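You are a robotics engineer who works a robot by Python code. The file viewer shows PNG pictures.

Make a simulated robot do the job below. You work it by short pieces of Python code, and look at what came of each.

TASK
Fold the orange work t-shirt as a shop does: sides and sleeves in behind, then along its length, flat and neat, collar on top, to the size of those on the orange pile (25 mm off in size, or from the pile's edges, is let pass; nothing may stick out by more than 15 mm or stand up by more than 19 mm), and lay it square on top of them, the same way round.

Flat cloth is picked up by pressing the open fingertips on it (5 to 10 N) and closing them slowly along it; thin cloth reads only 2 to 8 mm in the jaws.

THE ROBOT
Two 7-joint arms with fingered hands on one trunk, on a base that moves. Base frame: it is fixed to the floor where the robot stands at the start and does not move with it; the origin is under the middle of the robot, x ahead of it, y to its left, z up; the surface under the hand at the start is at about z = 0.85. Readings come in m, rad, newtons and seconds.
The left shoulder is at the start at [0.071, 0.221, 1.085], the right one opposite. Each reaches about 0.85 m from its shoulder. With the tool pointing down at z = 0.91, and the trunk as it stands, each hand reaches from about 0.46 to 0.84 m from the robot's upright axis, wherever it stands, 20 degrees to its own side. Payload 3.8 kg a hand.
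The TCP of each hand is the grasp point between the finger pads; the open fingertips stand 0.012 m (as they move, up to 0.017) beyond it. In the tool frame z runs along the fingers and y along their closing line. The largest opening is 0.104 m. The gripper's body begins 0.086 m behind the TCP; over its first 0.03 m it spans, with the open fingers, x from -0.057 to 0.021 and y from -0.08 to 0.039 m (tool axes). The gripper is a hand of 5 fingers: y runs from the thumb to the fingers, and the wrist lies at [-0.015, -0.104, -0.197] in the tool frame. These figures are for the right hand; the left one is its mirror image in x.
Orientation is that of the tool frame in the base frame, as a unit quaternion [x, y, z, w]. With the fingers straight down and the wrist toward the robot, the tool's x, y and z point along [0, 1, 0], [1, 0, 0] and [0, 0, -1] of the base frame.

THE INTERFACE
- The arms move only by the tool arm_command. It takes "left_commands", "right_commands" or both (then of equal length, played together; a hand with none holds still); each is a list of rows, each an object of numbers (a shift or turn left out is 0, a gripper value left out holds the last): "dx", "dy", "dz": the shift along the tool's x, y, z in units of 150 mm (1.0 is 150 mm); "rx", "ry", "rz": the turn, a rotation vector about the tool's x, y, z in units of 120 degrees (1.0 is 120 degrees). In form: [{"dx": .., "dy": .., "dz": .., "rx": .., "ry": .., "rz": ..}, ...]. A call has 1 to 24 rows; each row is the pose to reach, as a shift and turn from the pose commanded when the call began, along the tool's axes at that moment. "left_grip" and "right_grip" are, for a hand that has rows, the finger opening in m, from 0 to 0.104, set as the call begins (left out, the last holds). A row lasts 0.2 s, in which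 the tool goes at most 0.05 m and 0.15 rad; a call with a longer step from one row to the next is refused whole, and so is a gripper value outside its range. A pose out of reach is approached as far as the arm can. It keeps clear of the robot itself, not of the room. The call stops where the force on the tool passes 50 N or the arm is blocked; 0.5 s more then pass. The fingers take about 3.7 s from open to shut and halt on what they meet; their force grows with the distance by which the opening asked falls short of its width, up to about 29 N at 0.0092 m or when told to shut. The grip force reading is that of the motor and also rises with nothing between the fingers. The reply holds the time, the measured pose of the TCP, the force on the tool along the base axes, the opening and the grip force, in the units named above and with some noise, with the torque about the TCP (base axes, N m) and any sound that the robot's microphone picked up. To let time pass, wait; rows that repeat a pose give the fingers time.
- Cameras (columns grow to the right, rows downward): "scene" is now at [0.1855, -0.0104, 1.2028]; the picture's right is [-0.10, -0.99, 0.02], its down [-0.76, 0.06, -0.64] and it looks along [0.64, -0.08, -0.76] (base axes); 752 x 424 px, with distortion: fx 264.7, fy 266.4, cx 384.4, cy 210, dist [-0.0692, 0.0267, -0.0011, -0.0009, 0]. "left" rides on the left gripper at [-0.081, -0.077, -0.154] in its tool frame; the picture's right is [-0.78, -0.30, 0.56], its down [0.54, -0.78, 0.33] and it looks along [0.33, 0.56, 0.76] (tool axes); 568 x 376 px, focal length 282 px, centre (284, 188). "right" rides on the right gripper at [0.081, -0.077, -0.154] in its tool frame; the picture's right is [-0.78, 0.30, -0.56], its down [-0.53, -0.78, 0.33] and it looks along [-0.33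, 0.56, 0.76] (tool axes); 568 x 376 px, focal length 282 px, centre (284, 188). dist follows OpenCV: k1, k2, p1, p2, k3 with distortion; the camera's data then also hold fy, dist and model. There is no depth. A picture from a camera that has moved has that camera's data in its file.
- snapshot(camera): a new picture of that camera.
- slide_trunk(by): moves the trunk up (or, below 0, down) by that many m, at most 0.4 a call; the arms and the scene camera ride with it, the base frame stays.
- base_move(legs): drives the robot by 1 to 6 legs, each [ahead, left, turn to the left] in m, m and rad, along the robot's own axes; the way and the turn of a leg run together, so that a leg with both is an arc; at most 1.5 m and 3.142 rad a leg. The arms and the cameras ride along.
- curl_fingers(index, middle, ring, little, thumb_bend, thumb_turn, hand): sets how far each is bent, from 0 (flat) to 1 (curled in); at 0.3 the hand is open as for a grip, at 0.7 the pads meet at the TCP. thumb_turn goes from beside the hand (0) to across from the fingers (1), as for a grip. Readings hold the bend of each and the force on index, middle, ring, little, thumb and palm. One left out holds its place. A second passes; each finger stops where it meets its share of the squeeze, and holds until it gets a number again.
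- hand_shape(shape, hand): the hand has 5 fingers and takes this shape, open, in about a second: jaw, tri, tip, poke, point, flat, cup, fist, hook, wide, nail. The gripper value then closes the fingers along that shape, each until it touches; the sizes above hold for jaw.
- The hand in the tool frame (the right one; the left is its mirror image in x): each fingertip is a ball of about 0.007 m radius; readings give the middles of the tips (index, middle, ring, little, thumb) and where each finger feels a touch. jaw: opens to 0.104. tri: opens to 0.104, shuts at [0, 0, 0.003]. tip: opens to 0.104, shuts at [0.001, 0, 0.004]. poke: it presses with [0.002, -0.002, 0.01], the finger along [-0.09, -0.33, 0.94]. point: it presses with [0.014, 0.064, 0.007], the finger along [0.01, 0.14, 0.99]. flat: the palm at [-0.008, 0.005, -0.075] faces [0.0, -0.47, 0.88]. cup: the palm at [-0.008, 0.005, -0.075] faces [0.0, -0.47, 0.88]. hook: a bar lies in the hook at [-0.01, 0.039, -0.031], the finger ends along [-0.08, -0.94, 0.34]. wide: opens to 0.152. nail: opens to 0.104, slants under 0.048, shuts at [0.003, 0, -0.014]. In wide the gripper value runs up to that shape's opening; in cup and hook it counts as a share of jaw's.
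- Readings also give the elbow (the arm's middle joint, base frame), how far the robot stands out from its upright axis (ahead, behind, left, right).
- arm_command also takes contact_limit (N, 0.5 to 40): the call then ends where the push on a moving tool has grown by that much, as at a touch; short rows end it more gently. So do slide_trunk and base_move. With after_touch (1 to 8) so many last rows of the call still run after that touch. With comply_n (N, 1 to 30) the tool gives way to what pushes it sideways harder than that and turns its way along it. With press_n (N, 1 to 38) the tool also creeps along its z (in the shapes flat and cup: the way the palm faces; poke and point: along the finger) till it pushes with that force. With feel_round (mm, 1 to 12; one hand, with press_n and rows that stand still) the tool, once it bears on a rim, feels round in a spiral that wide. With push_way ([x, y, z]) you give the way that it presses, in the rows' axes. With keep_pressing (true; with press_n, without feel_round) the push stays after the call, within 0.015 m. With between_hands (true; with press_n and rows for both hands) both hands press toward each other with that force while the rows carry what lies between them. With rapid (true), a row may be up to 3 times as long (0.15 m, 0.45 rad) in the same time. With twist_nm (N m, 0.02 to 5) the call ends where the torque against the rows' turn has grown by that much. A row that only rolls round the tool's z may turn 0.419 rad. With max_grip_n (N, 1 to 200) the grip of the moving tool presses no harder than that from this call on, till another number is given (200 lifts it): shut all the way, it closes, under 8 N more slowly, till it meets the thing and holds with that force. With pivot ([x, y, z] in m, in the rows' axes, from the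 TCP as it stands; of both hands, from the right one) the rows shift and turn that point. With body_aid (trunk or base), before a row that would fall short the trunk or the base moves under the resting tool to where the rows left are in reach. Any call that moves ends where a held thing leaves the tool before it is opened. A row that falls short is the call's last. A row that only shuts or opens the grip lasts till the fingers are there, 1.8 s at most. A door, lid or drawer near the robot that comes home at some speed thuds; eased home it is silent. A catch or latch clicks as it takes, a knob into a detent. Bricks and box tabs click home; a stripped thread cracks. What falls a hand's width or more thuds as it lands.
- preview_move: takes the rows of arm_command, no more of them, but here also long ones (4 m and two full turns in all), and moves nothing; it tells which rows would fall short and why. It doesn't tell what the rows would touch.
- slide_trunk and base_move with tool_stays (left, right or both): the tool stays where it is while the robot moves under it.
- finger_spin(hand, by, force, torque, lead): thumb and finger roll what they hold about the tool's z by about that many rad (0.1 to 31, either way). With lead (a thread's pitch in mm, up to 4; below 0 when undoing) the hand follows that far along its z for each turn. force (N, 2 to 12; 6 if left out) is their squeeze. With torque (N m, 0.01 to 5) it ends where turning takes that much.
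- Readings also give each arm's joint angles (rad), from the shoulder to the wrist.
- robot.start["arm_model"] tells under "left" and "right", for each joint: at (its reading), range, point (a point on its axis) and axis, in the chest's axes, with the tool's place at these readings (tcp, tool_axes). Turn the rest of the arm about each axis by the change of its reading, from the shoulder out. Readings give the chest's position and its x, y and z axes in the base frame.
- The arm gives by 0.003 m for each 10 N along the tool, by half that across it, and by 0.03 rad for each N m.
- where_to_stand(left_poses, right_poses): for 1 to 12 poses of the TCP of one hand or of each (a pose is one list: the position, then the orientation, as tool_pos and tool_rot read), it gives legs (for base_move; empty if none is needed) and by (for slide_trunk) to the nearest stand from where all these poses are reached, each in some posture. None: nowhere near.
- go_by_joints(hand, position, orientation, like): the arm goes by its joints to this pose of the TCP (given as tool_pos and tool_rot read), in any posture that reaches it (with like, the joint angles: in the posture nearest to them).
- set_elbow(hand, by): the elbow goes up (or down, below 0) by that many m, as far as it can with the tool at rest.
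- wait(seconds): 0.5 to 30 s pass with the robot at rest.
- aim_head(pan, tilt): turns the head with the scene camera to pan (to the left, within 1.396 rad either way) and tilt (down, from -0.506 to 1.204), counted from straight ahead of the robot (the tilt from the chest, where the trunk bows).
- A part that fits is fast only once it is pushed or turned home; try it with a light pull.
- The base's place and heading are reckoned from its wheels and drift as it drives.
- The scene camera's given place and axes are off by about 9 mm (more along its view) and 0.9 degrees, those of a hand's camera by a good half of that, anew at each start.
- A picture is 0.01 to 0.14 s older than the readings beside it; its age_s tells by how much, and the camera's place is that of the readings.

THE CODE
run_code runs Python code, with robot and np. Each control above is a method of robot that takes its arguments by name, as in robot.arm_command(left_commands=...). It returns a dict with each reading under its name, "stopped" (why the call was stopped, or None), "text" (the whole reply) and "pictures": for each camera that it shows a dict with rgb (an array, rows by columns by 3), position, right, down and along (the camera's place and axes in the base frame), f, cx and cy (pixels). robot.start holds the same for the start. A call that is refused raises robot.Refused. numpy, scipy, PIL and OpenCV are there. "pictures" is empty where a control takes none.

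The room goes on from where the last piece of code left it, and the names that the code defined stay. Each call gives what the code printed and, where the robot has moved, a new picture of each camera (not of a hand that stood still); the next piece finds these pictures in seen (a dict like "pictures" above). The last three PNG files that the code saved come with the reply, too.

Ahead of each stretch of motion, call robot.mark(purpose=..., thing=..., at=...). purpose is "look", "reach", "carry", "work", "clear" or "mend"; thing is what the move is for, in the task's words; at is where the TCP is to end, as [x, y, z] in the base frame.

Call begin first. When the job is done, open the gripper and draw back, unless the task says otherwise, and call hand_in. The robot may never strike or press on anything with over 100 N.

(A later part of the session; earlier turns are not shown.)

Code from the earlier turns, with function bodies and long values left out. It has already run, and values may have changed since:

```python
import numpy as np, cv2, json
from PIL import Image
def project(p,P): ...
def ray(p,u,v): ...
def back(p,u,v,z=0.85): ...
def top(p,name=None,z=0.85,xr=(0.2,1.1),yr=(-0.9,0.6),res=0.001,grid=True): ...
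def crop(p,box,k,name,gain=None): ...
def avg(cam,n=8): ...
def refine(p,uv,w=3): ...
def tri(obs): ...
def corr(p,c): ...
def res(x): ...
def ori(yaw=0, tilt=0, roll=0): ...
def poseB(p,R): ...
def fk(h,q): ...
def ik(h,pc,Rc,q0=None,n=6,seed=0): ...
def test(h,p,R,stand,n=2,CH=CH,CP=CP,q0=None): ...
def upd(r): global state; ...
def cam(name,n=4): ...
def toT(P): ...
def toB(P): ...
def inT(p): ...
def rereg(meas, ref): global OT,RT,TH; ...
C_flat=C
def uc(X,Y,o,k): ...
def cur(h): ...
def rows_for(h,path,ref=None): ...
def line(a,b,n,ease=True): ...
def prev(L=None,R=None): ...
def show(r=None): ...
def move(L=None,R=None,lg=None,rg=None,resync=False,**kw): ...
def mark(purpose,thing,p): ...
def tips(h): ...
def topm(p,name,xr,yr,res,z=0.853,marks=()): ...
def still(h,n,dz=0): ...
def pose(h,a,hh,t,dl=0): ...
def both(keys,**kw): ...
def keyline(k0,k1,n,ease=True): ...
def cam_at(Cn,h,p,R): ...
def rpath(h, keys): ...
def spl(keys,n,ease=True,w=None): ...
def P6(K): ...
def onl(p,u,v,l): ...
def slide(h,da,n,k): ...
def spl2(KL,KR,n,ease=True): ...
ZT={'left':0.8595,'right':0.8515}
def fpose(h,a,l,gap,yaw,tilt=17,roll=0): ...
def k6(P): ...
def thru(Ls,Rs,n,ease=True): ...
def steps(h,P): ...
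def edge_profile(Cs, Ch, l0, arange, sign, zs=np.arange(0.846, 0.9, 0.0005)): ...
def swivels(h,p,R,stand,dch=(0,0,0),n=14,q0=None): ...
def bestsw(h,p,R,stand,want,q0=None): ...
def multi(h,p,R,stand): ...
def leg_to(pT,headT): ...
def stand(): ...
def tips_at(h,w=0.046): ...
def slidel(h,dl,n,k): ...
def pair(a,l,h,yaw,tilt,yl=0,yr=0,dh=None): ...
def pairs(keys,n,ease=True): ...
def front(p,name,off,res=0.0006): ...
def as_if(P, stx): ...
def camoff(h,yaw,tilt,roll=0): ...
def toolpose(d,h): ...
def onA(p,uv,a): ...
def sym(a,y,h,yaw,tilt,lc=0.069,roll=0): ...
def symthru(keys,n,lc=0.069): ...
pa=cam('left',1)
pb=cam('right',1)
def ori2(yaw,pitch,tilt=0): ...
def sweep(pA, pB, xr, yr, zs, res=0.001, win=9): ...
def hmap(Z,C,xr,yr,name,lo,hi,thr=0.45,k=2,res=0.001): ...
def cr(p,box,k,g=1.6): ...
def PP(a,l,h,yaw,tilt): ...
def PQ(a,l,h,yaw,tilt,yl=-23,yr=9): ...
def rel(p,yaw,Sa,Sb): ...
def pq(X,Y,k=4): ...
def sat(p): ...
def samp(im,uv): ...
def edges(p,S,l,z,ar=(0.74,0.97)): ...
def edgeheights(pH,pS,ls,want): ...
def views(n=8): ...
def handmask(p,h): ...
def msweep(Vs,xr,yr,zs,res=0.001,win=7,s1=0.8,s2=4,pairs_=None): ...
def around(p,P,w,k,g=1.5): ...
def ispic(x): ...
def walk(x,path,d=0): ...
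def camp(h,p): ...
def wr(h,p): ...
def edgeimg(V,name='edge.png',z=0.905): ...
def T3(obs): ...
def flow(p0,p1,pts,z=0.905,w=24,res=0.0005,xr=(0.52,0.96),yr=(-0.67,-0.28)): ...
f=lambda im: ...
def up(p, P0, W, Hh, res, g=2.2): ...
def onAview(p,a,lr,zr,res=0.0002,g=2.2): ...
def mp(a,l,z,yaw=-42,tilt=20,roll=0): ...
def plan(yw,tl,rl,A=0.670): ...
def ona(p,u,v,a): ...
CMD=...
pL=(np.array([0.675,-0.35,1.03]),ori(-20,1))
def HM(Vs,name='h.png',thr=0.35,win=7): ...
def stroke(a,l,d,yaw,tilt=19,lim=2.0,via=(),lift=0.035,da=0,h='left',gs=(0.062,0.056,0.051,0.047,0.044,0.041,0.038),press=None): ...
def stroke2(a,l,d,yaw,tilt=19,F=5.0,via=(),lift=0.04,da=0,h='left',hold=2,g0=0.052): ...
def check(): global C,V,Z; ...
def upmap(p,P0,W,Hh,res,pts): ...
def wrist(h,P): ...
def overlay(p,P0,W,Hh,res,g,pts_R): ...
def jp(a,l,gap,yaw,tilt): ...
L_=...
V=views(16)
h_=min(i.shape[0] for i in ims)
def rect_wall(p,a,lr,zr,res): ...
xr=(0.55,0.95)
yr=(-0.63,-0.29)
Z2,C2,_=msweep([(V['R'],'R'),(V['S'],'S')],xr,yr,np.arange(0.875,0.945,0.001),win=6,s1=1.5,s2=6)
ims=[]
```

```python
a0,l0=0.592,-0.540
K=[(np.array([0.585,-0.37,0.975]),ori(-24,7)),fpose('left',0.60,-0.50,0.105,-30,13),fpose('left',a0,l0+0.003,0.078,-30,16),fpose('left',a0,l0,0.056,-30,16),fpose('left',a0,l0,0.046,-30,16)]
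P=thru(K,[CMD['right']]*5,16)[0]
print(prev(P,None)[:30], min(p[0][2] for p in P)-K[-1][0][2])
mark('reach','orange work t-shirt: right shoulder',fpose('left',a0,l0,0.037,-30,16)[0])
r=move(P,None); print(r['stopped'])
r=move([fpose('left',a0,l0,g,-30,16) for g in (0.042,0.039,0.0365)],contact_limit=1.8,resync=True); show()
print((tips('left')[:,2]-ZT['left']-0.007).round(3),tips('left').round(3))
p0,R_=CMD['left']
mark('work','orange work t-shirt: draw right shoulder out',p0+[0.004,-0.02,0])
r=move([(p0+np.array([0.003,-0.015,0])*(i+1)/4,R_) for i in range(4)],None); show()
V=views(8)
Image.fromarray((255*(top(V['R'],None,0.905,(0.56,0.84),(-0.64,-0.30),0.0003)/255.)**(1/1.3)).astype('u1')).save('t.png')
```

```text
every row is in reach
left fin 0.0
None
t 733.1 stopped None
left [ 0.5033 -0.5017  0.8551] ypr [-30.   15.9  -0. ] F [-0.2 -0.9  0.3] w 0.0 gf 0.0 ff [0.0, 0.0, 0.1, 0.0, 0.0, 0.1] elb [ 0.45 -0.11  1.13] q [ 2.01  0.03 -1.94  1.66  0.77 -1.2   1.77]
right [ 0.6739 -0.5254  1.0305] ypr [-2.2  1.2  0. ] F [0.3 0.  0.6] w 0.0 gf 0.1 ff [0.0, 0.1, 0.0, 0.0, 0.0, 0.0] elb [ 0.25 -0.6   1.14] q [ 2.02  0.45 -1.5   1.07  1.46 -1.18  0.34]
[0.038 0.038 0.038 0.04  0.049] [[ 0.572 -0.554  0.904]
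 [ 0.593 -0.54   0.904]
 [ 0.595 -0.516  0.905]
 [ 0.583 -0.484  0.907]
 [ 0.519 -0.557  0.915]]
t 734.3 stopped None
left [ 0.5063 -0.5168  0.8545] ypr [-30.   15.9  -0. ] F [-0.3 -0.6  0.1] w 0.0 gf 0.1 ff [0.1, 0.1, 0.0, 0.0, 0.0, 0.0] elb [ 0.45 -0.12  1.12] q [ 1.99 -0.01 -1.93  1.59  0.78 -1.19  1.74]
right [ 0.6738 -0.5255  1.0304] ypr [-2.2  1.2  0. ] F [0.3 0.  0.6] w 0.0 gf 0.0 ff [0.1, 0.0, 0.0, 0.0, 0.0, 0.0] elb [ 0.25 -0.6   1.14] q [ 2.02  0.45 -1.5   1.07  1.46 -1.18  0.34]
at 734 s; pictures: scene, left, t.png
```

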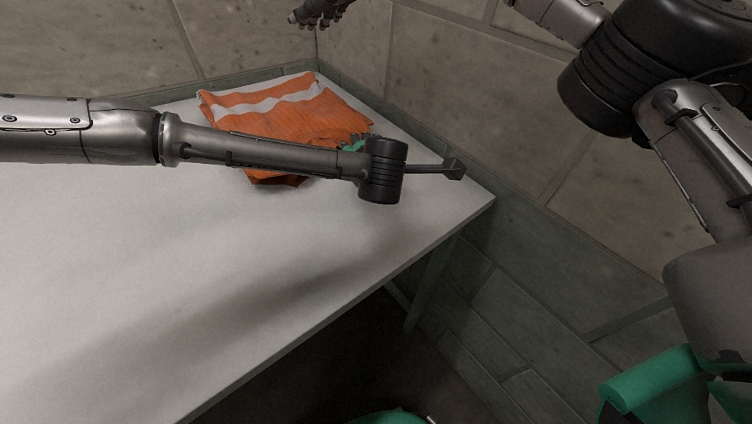

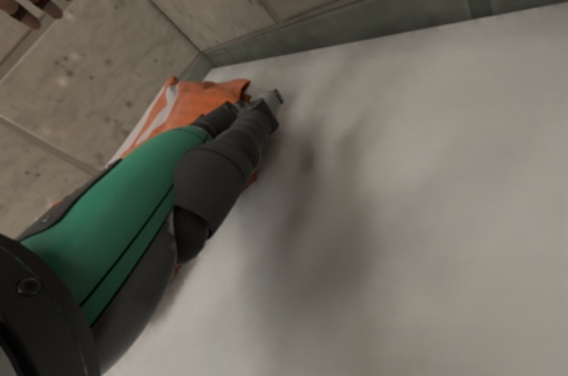

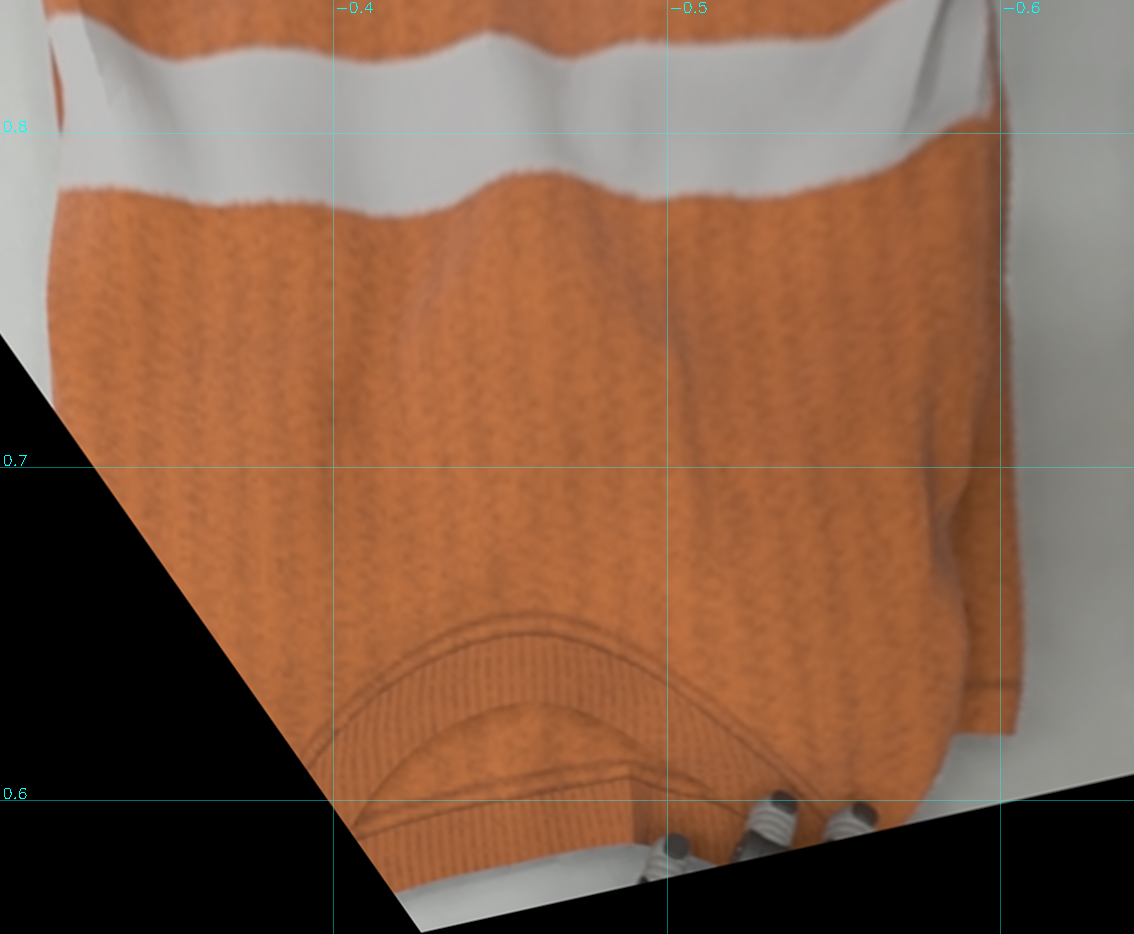

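```python
p0,R_=CMD['left']
r=move([(p0+np.array([0.004,-0.012,0])*(i+1)/3,R_) for i in range(3)],None); show()
V=views(8)
Image.fromarray((255*(top(V['R'],None,0.905,(0.56,0.84),(-0.64,-0.30),0.0003)/255.)**(1/1.3)).astype('u1')).save('t.png')
```

```text
t 735.3 stopped None
left [ 0.5106 -0.5294  0.855 ] ypr [-30.   15.7   0. ] F [-0.2 -0.8 -0.6] w 0.0 gf 0.1 ff [0.1, 0.0, 0.1, 0.0, 0.0, 0.0] elb [ 0.45 -0.13  1.11] q [ 1.93 -0.03 -1.88  1.52  0.75 -1.2   1.68]
right [ 0.674  -0.5254  1.0305] ypr [-2.2  1.2  0. ] F [0.1 0.4 0.8] w 0.0 gf 0.1 ff [0.0, 0.0, 0.0, 0.1, 0.0, 0.1] elb [ 0.25 -0.6   1.14] q [ 2.02  0.45 -1.5   1.07  1.46 -1.18  0.34]
at 735 s; pictures: scene, left, t.png
```

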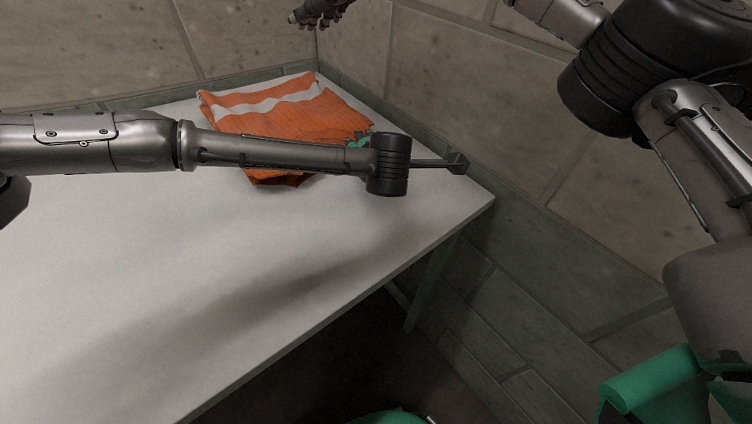

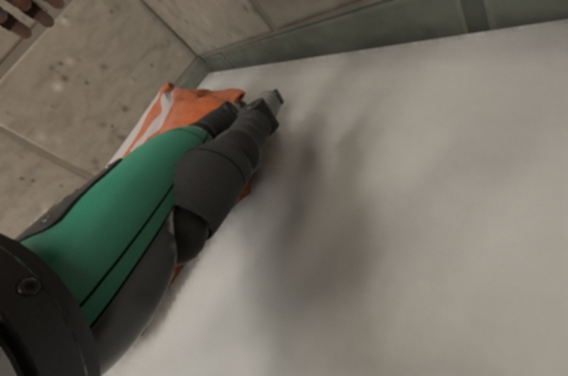

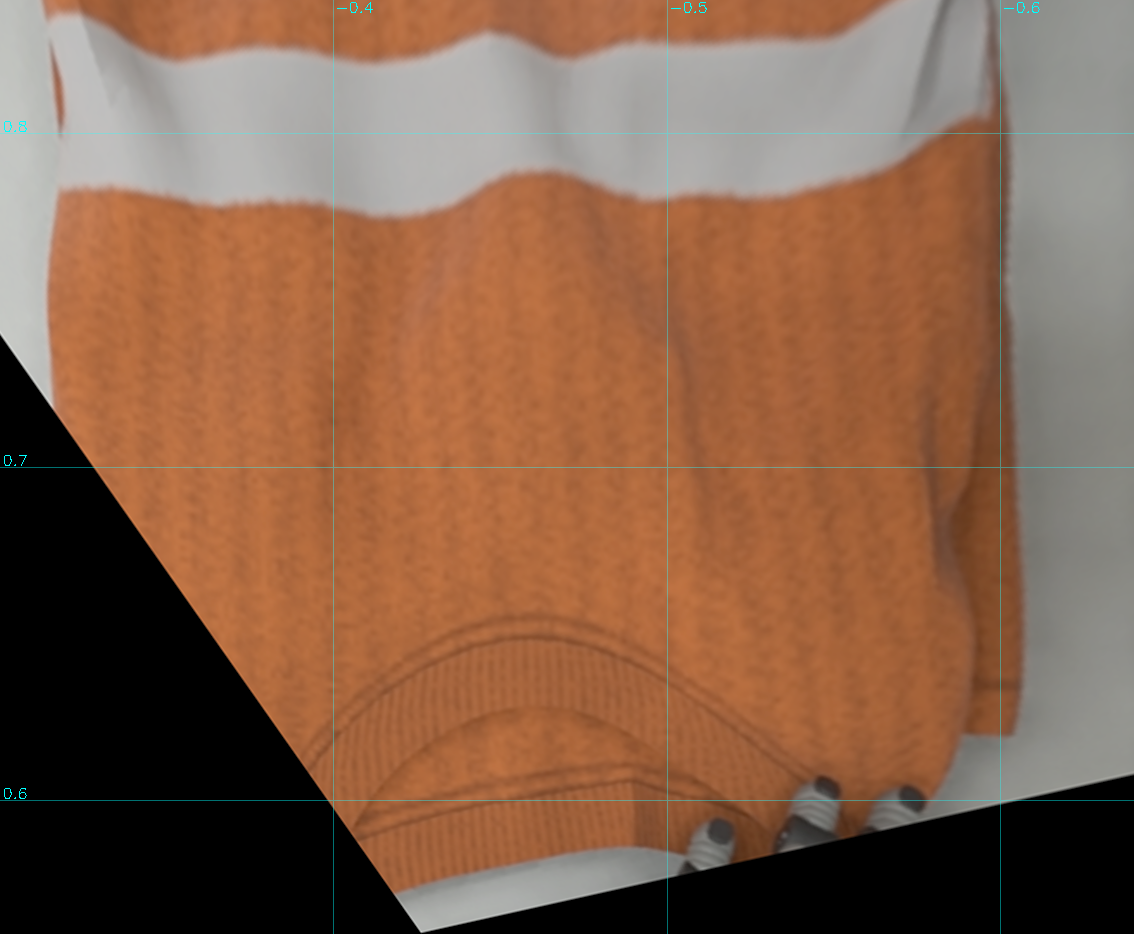

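```python
p0,R_=CMD['left']
r=move([(p0,R_)]*4+[(p0+np.array([0.004,-0.012,0])*(i+1)/4,R_) for i in range(4)],None,press_n=2.5,resync=True); show()
print((tips('left')[:,2]-ZT['left']-0.007).round(3),tips('left').round(3))
V=views(8)
Image.fromarray((255*(top(V['R'],None,0.905,(0.56,0.84),(-0.64,-0.30),0.0003)/255.)**(1/1.3)).astype('u1')).save('t.png')
```

```text
t 737.5 stopped None
left [ 0.5127 -0.5395  0.8505] ypr [-29.7  16.6   0. ] F [-0.8  1.   4. ] w 0.0 gf 0.1 ff [0.0, 0.0, 0.0, 0.0, 0.0, 0.0] elb [ 0.44 -0.14  1.1 ] q [ 1.91 -0.07 -1.88  1.47  0.74 -1.2   1.68]
right [ 0.6732 -0.5247  1.0312] ypr [-2.2  1.2 -0.1] F [0.1 0.4 0.9] w 0.0 gf 0.1 ff [0.1, 0.1, 0.1, 0.0, 0.0, 0.1] elb [ 0.25 -0.6   1.14] q [ 2.02  0.45 -1.5   1.07  1.46 -1.18  0.34]
[0.034 0.033 0.036 0.037 0.045] [[ 0.581 -0.591  0.901]
 [ 0.601 -0.578  0.899]
 [ 0.606 -0.553  0.902]
 [ 0.592 -0.522  0.903]
 [ 0.527 -0.594  0.911]]
at 737 s; pictures: scene, left, t.png
```

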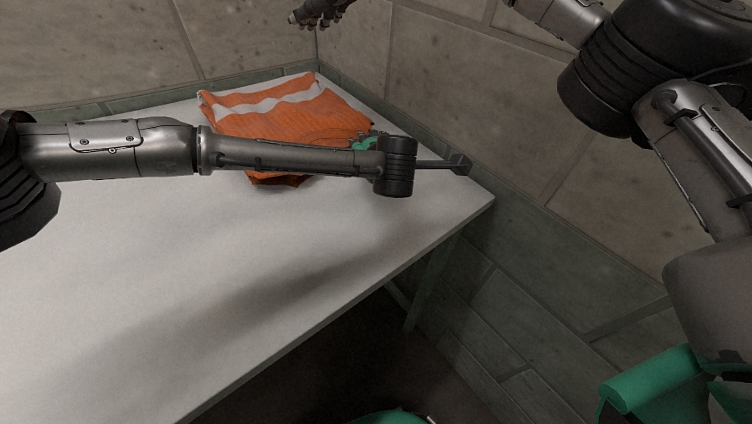

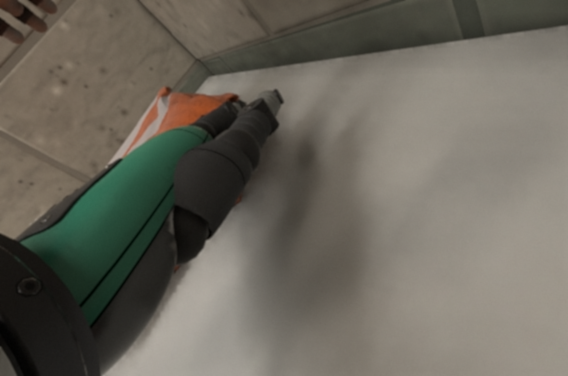

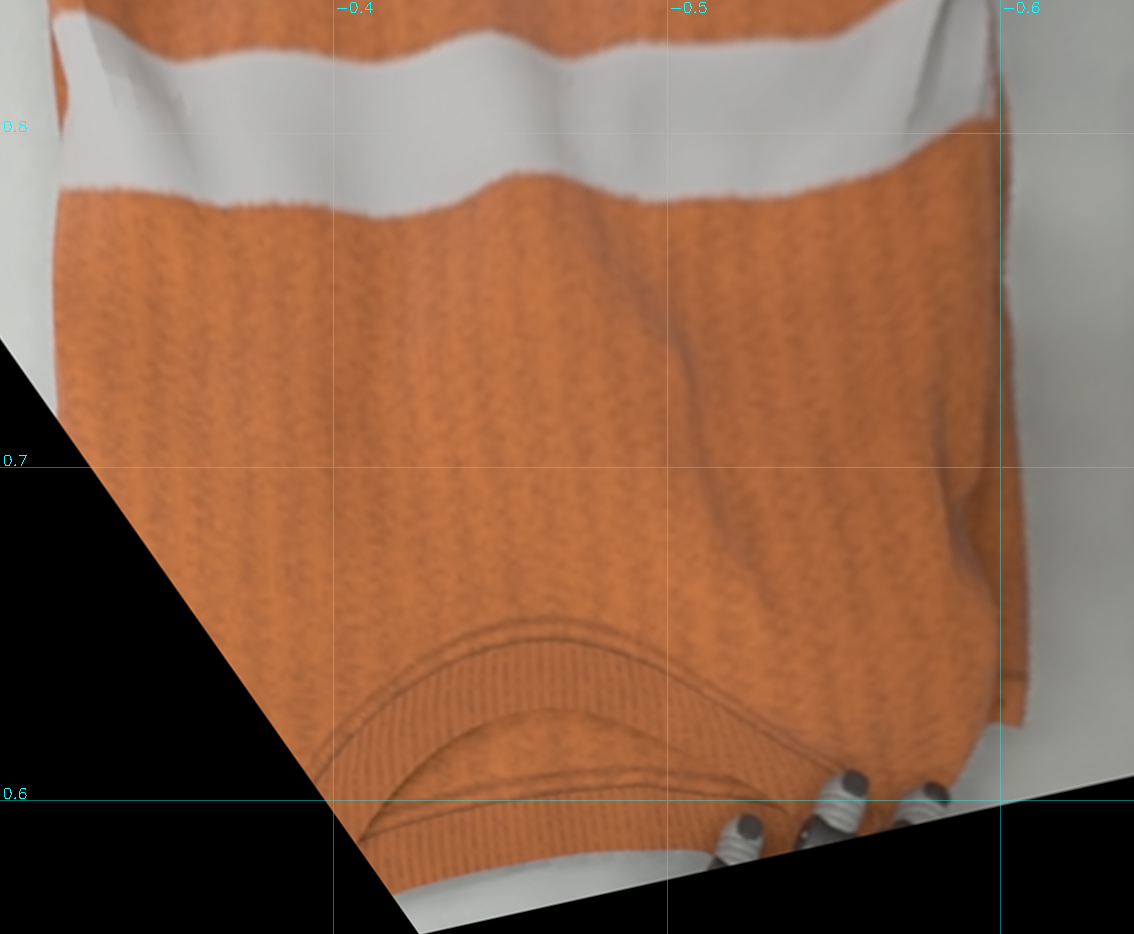

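```python
p0,R_=CMD['left']
r=move([(p0+np.array([0.002,-0.007,0])*(i+1)/3,R_) for i in range(3)],None,press_n=2.5,resync=True); show()
print(tips('left').round(3))
p0,R_=CMD['left']
mark('clear','orange work t-shirt',p0+[-0.01,0.01,0.06])
r=move([(p0+np.array(d),R_) for d in ([0,0,0.004],[0,0,0.012],[-0.001,0.0,0.025],[-0.005,0.003,0.043],[-0.012,0.01,0.06])],None); show()
V=views(8)
Image.fromarray((255*(top(V['R'],None,0.905,(0.56,0.84),(-0.64,-0.30),0.0003)/255.)**(1/1.3)).astype('u1')).save('t.png')
Image.fromarray(onAview(V['L'],0.62,(-0.64,-0.44),(0.84,0.95),0.0002,1.8)).save('l.png')
```

```text
t 738.6 stopped None
left [ 0.5148 -0.5472  0.8493] ypr [-30.  16.   0.] F [-0.9 -0.   1.4] w 0.0 gf 0.1 ff [0.1, 0.0, 0.0, 0.1, 0.0, 0.0] elb [ 0.44 -0.14  1.1 ] q [ 1.9  -0.09 -1.88  1.42  0.75 -1.18  1.66]
right [ 0.6739 -0.5253  1.0309] ypr [-2.2  1.2  0. ] F [0.4 0.3 0.4] w 0.0 gf 0.0 ff [0.0, 0.1, 0.0, 0.0, 0.1, 0.0] elb [ 0.25 -0.6   1.14] q [ 2.02  0.45 -1.5   1.07  1.46 -1.18  0.34]
[[ 0.584 -0.599  0.899]
 [ 0.604 -0.586  0.897]
 [ 0.606 -0.563  0.902]
 [ 0.596 -0.53   0.902]
 [ 0.53  -0.602  0.91 ]]
t 740.2 stopped None
left [ 0.5029 -0.5372  0.9081] ypr [-30.1  15.7   0. ] F [ 0.1 -1.3 -0.4] w 0.0 gf 0.1 ff [0.1, 0.0, 0.1, 0.0, 0.0, 0.0] elb [ 0.45 -0.13  1.09] q [ 1.84 -0.01 -1.64  1.52  0.7  -1.36  1.49]
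right [ 0.6739 -0.5253  1.0306] ypr [-2.2  1.2  0. ] F [0.5 0.2 0.7] w 0.0 gf 0.0 ff [0.0, 0.1, 0.0, 0.0, 0.0, 0.0] elb [ 0.25 -0.6   1.14] q [ 2.02  0.45 -1.5   1.07  1.46 -1.18  0.34]
at 740 s; pictures: scene, left, t.png, l.png
```

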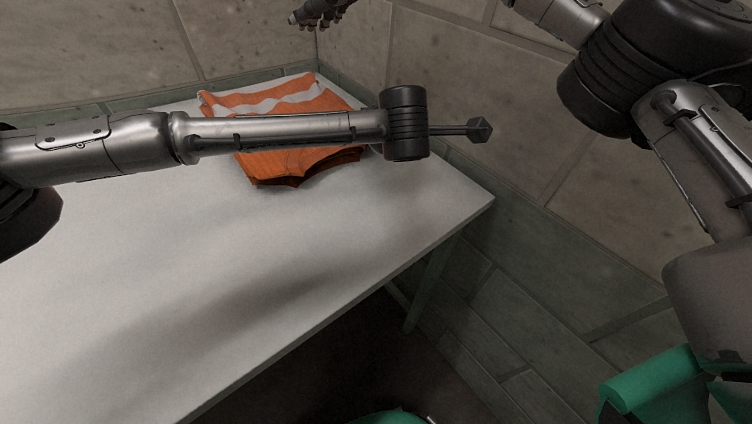

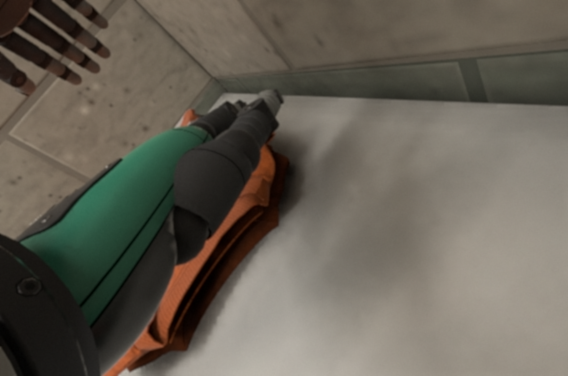

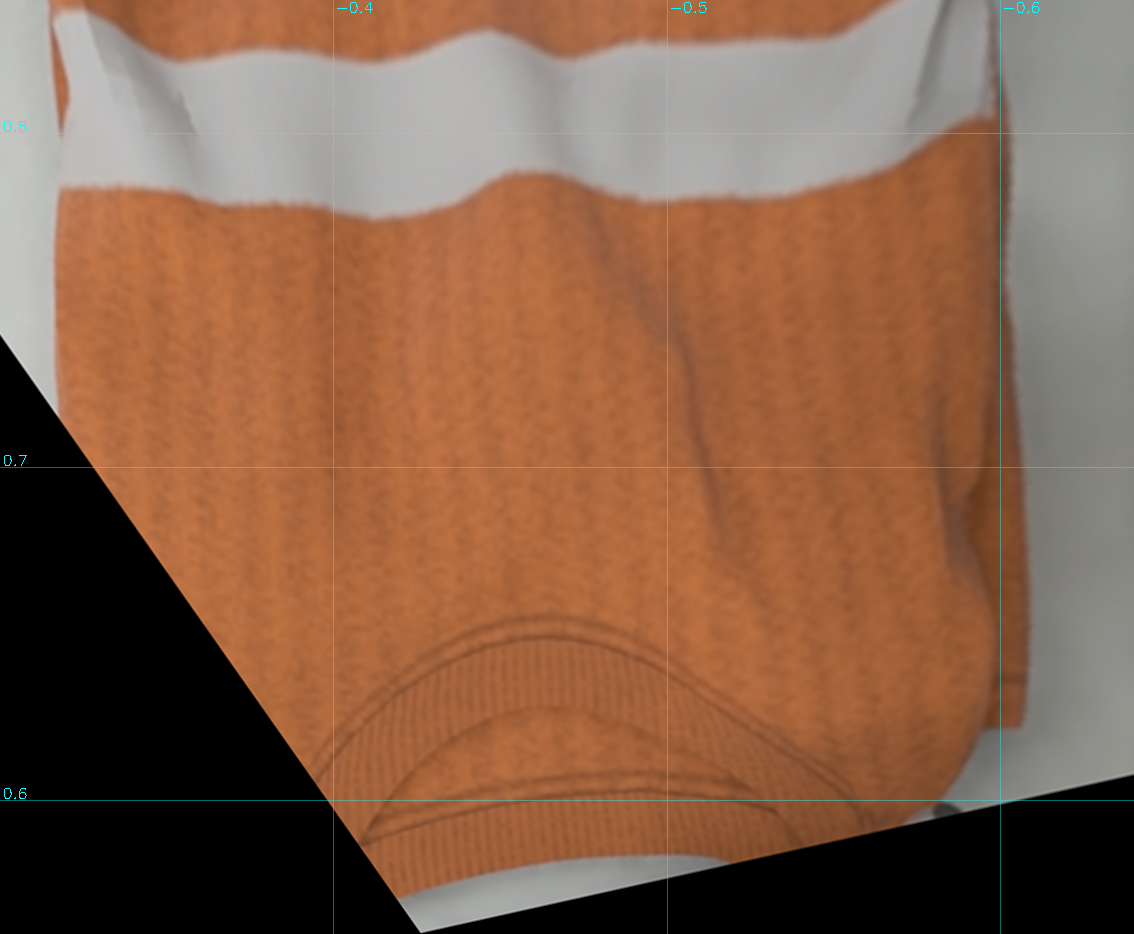

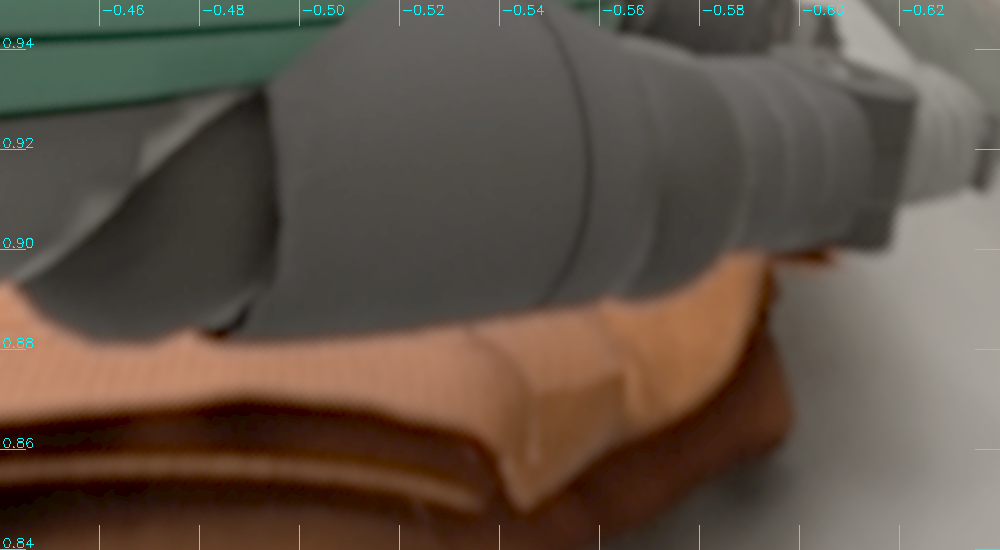

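```python
K=[(np.array([0.53,-0.46,0.945]),ori(-28,12)),(np.array([0.60,-0.365,0.985]),ori(-23,6)),pL]
P=thru(K,[CMD['right']]*3,14)[0]
print(prev(P,None)[:30],[ (np.linalg.norm(camp('left',a_)-camp('right',CMD['right'])).round(3)) for a_ in P][-5:])
mark('look','orange work t-shirt on the pile',pL[0])
r=move(P,None); show()
check(); VAM=V
xr=(0.55,0.95); yr=(-0.63,-0.29)
def HM2(V,name='h2.png'):
    zs=np.arange(0.875,0.950,0.001)
    Z1,C1,S1=msweep([(V['R'],'R'),(V['L'],'L')],xr,yr,zs,win=7)
    Z2,C2,S2=msweep([(V['R'],'R'),(V['S'],'S')],xr,yr,zs,win=7,s1=1.5,s2=6)
    xs=np.arange(xr[1],xr[0],-0.001); ys=np.arange(yr[1],yr[0],-0.001); A,L_=np.meshgrid(xs,ys,indexing='ij')
    m=(C1>0.55)&(Z1>0.90)&(A<0.87)&(A>0.59)&((A<0.765)|(A>0.85))
    I,J=np.nonzero(m); k1=((Z1[m]-zs[0])/0.001).round().astype(int); best=None
    for b0 in np.arange(-5,20,1.):
        for b1 in np.arange(-80,41,10):
            for b2 in np.arange(-40,41,20):
                k=np.clip((k1[::7]-(b0+b1*(A[m][::7]-0.7)+b2*(L_[m][::7]+0.46))).round().astype(int),0,len(zs)-1)
                sc=S2[k,I[::7],J[::7]].mean()
                if best is None or sc>best[0]: best=(sc,b0,b1,b2)
    print('bias',np.round(best,2)); Zc=Z1-0.001*(best[1]+best[2]*(A-0.7)+best[3]*(L_+0.46))
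    hmap(Zc,C1*((A<0.765)|((A>0.845)&(A<0.875))),xr,yr,name,0.885,0.935,thr=0.4,k=3); return Zc,C1,Z2,C2
Zc,C1,Z2,C2=HM2(V,'h.png')
```

```text
every row is in reach
left fin [np.float64(0.117), np.float64(0.095), np.float64(0.075), np.float64(0.06), np.float64(0.049)]
t 743.6 stopped None
left [ 0.676  -0.3504  1.0289] ypr [-20.1   0.7  -0.1] F [-0.2 -0.9 -0.4] w 0.0 gf 0.1 ff [0.1, 0.0, 0.0, 0.1, 0.0, 0.0] elb [ 0.47 -0.    1.14] q [ 2.    0.42 -1.43  1.36  1.18 -1.43  0.94]
right [ 0.6738 -0.5252  1.0307] ypr [-2.2  1.2  0. ] F [0.5 0.2 0.7] w 0.0 gf 0.0 ff [0.0, 0.0, 0.1, 0.0, 0.0, 0.1] elb [ 0.25 -0.6   1.14] q [ 2.02  0.45 -1.5   1.07  1.46 -1.18  0.34]
0.37 [31. 57. 65. 73. 80. 83.]
bias [  0.31   8.   -60.    20.  ]
at 744 s; pictures: scene, left, t.png, s.png, h.png
```

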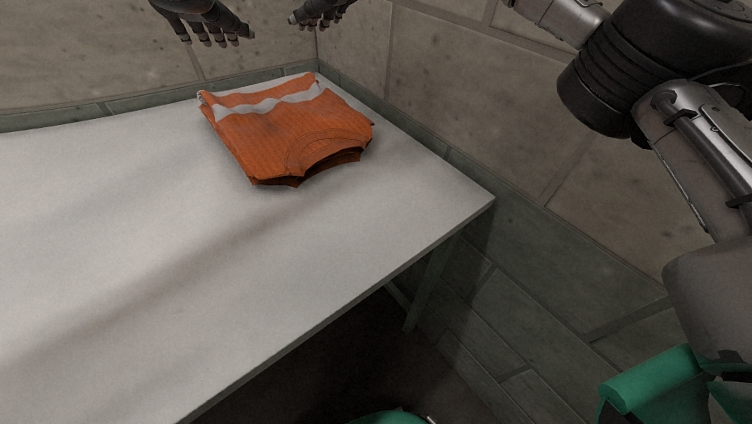

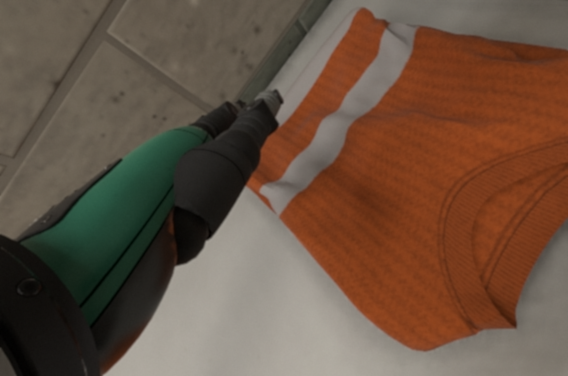

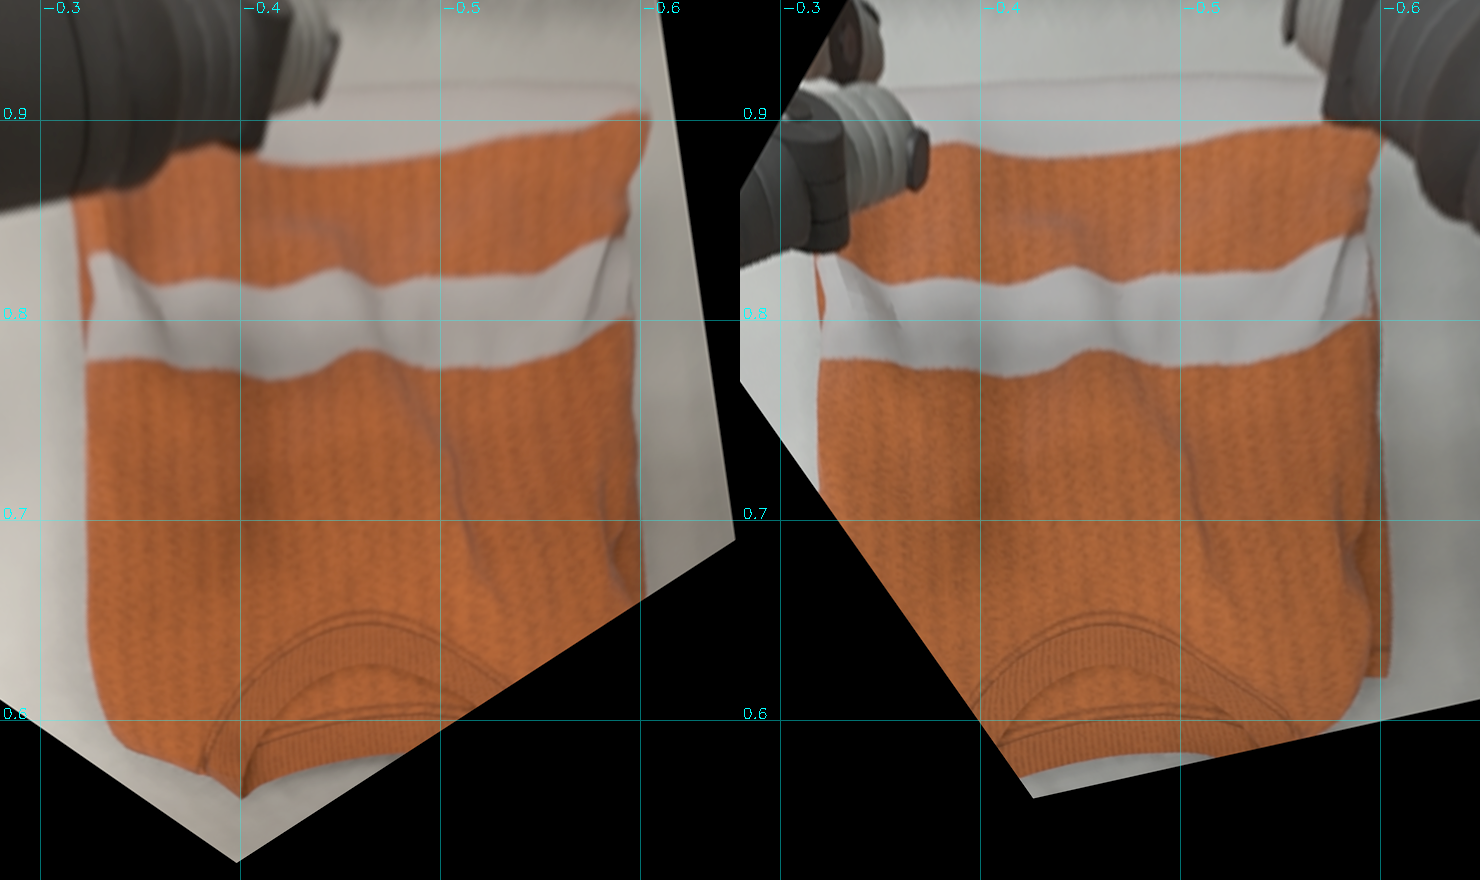

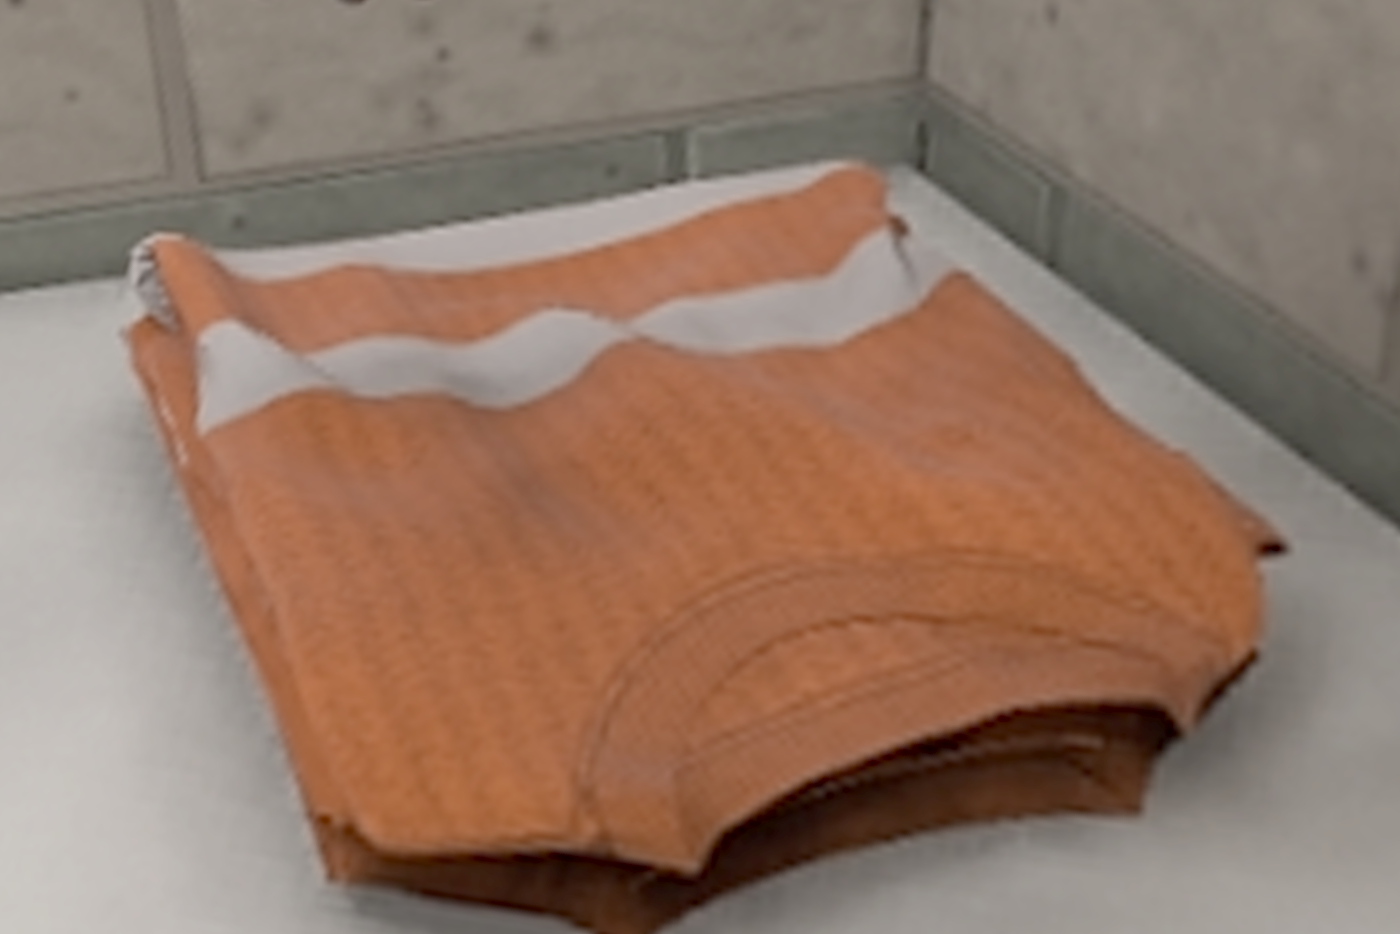

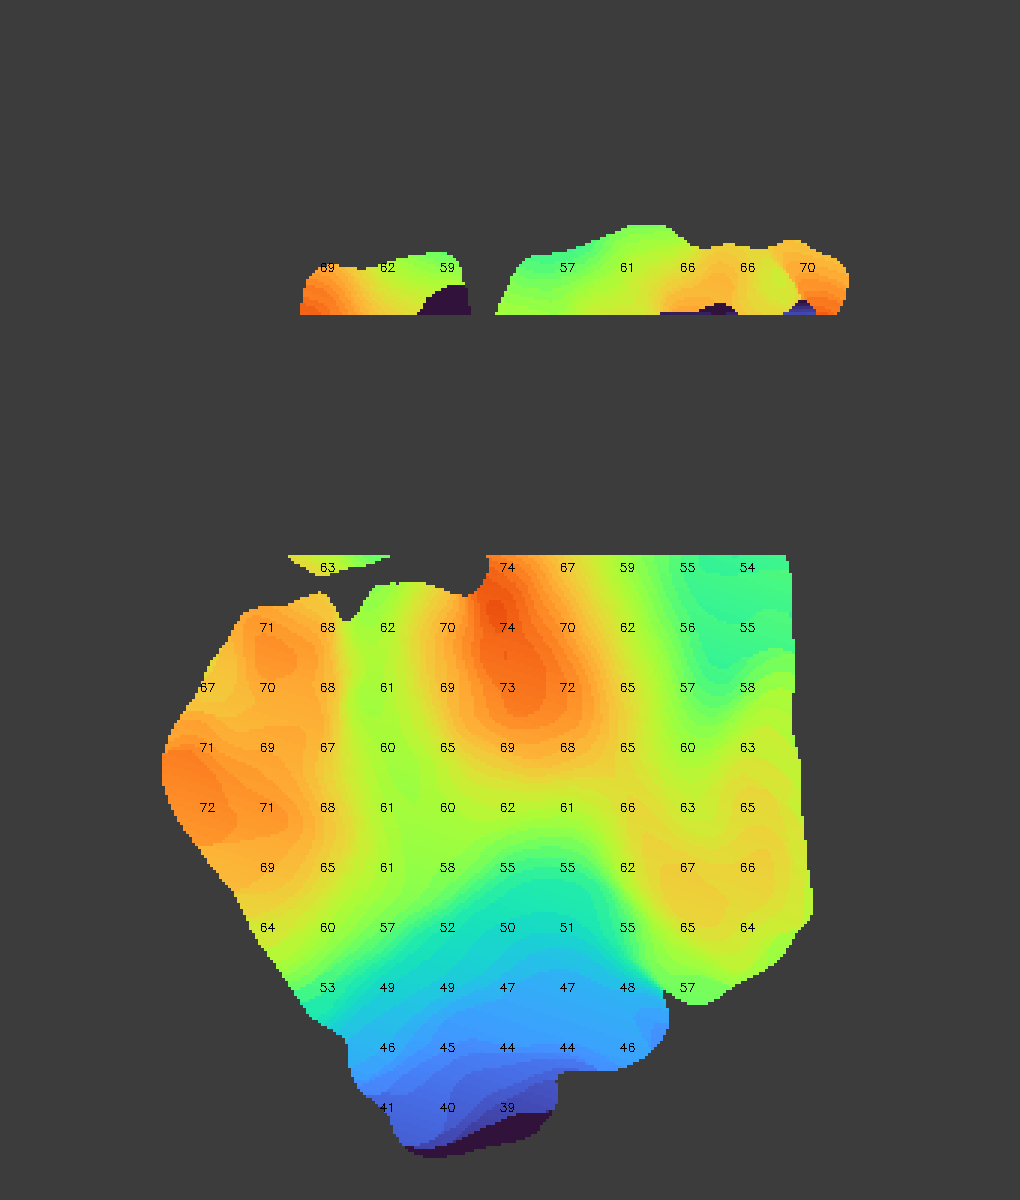

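```python
def allpics():
    out=[]
    for k,v in globals().items():
        if isinstance(v,dict) and 'rgb' in v and 'position' in v: out.append((k,v))
        elif isinstance(v,dict) and k not in [x[0] for x in L_ if isinstance(x,tuple)] :
            for kk,vv in v.items():
                if isinstance(vv,dict) and 'rgb' in vv and 'position' in vv and not (k.startswith('V') and kk in 'SLR'): out.append((k+'.'+str(kk),vv))
    return out
L_=[]
AP=allpics(); print(len(AP),[k for k,v in AP])
th=[]
for k,v in AP:
    im=cv2.resize(v['rgb'],(200,125),interpolation=cv2.INTER_AREA).copy(); cv2.putText(im,k,(3,14),0,0.5,(255,255,0),1); th.append(im)
while len(th)%9: th.append(np.zeros_like(th[0]))
G_=np.vstack([np.hstack(th[i:i+9]) for i in range(0,len(th),9)])
Image.fromarray(G_[:1500]).save('c.png')
if G_.shape[0]>1500: Image.fromarray(G_[1500:3000]).save('d.png')
```

```text
79 ['seen.scene', 'seen.right', 'seen.left', 'v.S', 'v.L', 'v.R', 'p', 'S0.scene', 'S0.right', 'S0.left', 'c0', 'c1', 'x', 'C_flat', 'CR', 'CL', 'CR_flat', 'C_before', 'C_strip', 'pb', 'C_hang', 'Cd', 'C_h2', 'ps', 'p1', 'C_pile2', 'pa', 'C_peel', 'C_spread', 'pS', 'pL0', 'pR0', "PD.seen['scene']", "PD.seen['right']", "PD.seen['left']", "PD.S0['scene']", "PD.S0['right']", "PD.S0['left']", 'PD.c1', 'PD.P[0]', 'PD.P[1]', 'PD.P[2]', 'PD.P[3]', 'PD.P[4]', 'PD.P[5]', 'PD.C_flat', 'PD.CR', 'PD.CL', 'PD.CR_flat', "PD.X[0]['S']", "PD.X[0]['L']", "PD.X[0]['R']", "PD.X[1]['S']", "PD.X[1]['L']", "PD.X[1]['R']", 'PD.C_before', 'PD.C_strip', 'PD.pb', 'PD.C_hang', 'PD.Cd', 'PD.C_h2', 'PD.ps', 'PD.p1', 'PD.C_pile2', 'PD.pa', 'PD.C_peel', 'PD.C_spread', 'PD.pS', 'PD.pL', 'PD.pR', 'PD.pL0', 'PD.pR0', "PD.V['S']", "PD.V['L']", "PD.V['R']", "PD.W[0]['S']", "PD.W[0]['L']", "PD.W[0]['R']", "PD.W2[0]['S']"]
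at 744 s; pictures: c.png
```

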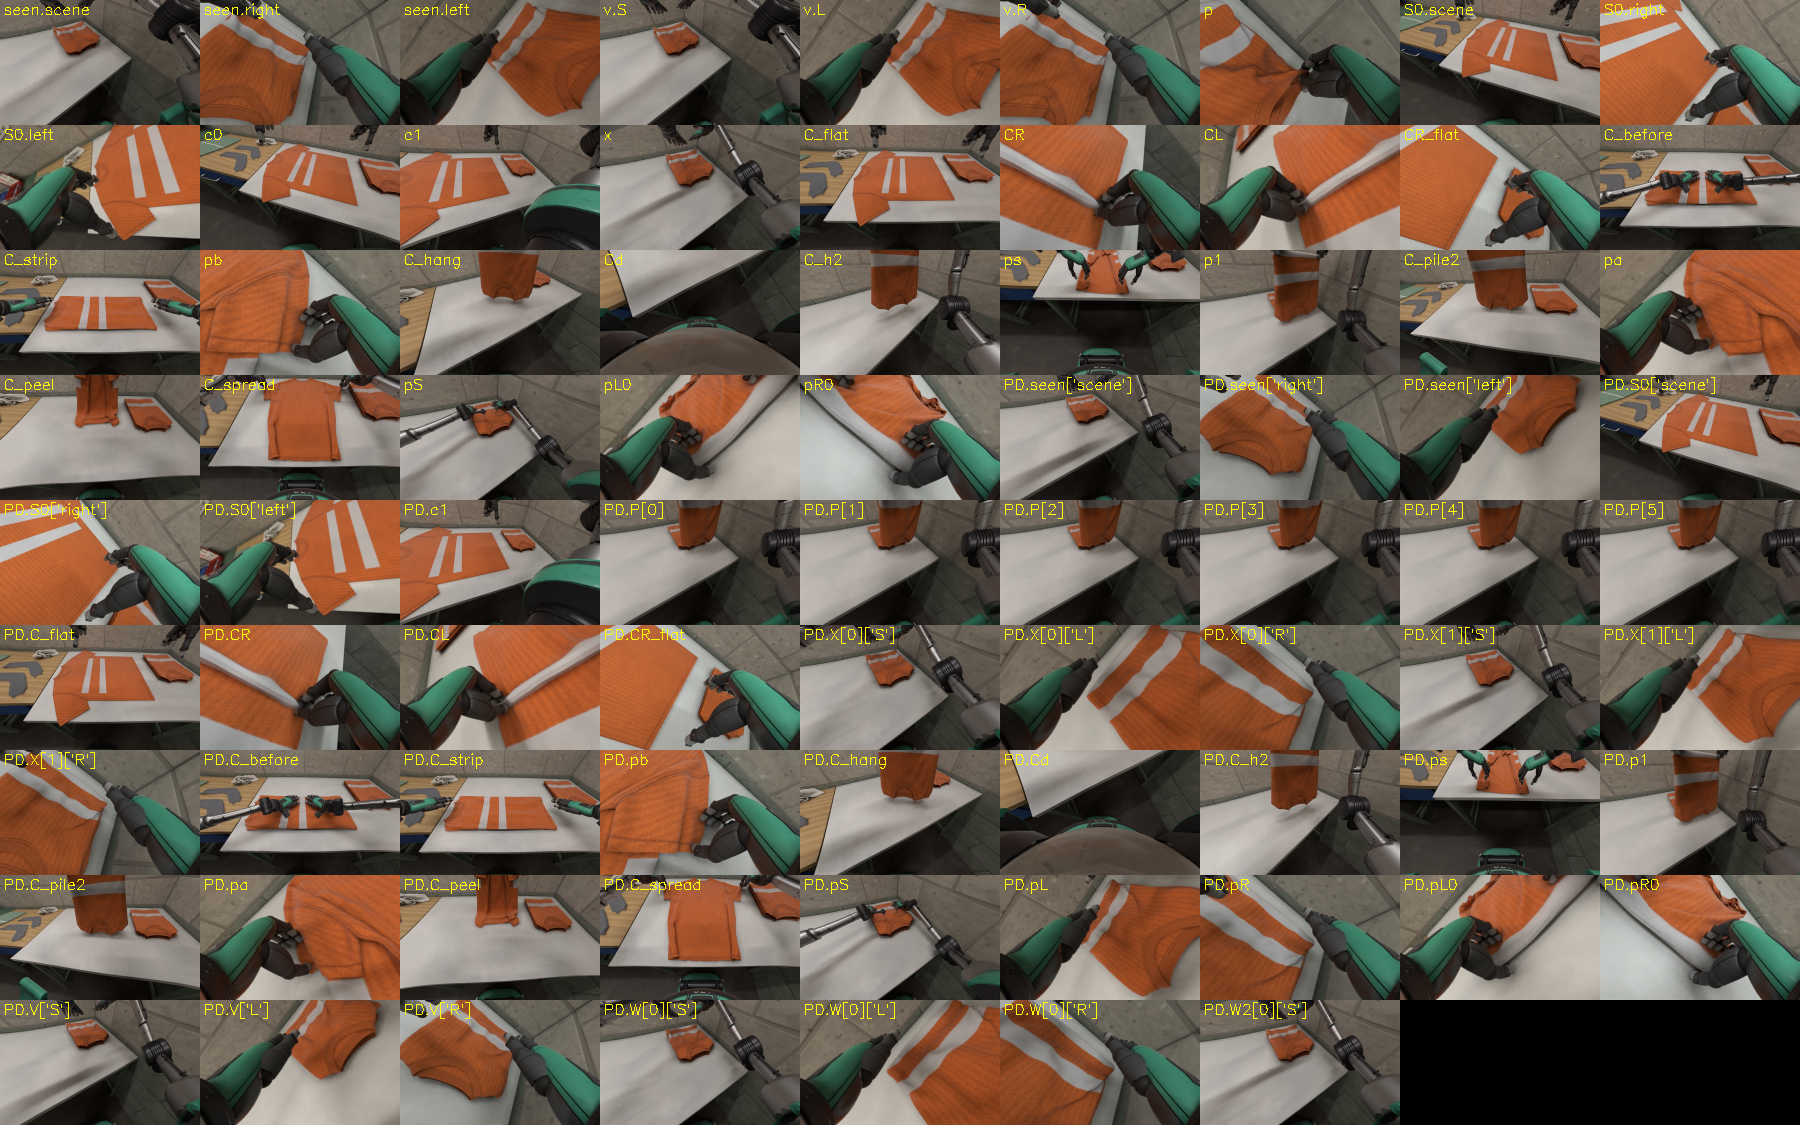

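```python
im=top(C_flat,None,0.852,(0.25,1.1),(-0.45,0.75),0.001)
Image.fromarray(im).save('c.png')
Image.fromarray(np.hstack([cv2.resize(x_['rgb'],None,fx=1.5,fy=1.5) for x_ in (pa,pb)])).save('d.png')
```

```text
at 744 s; pictures: c.png, d.png
```

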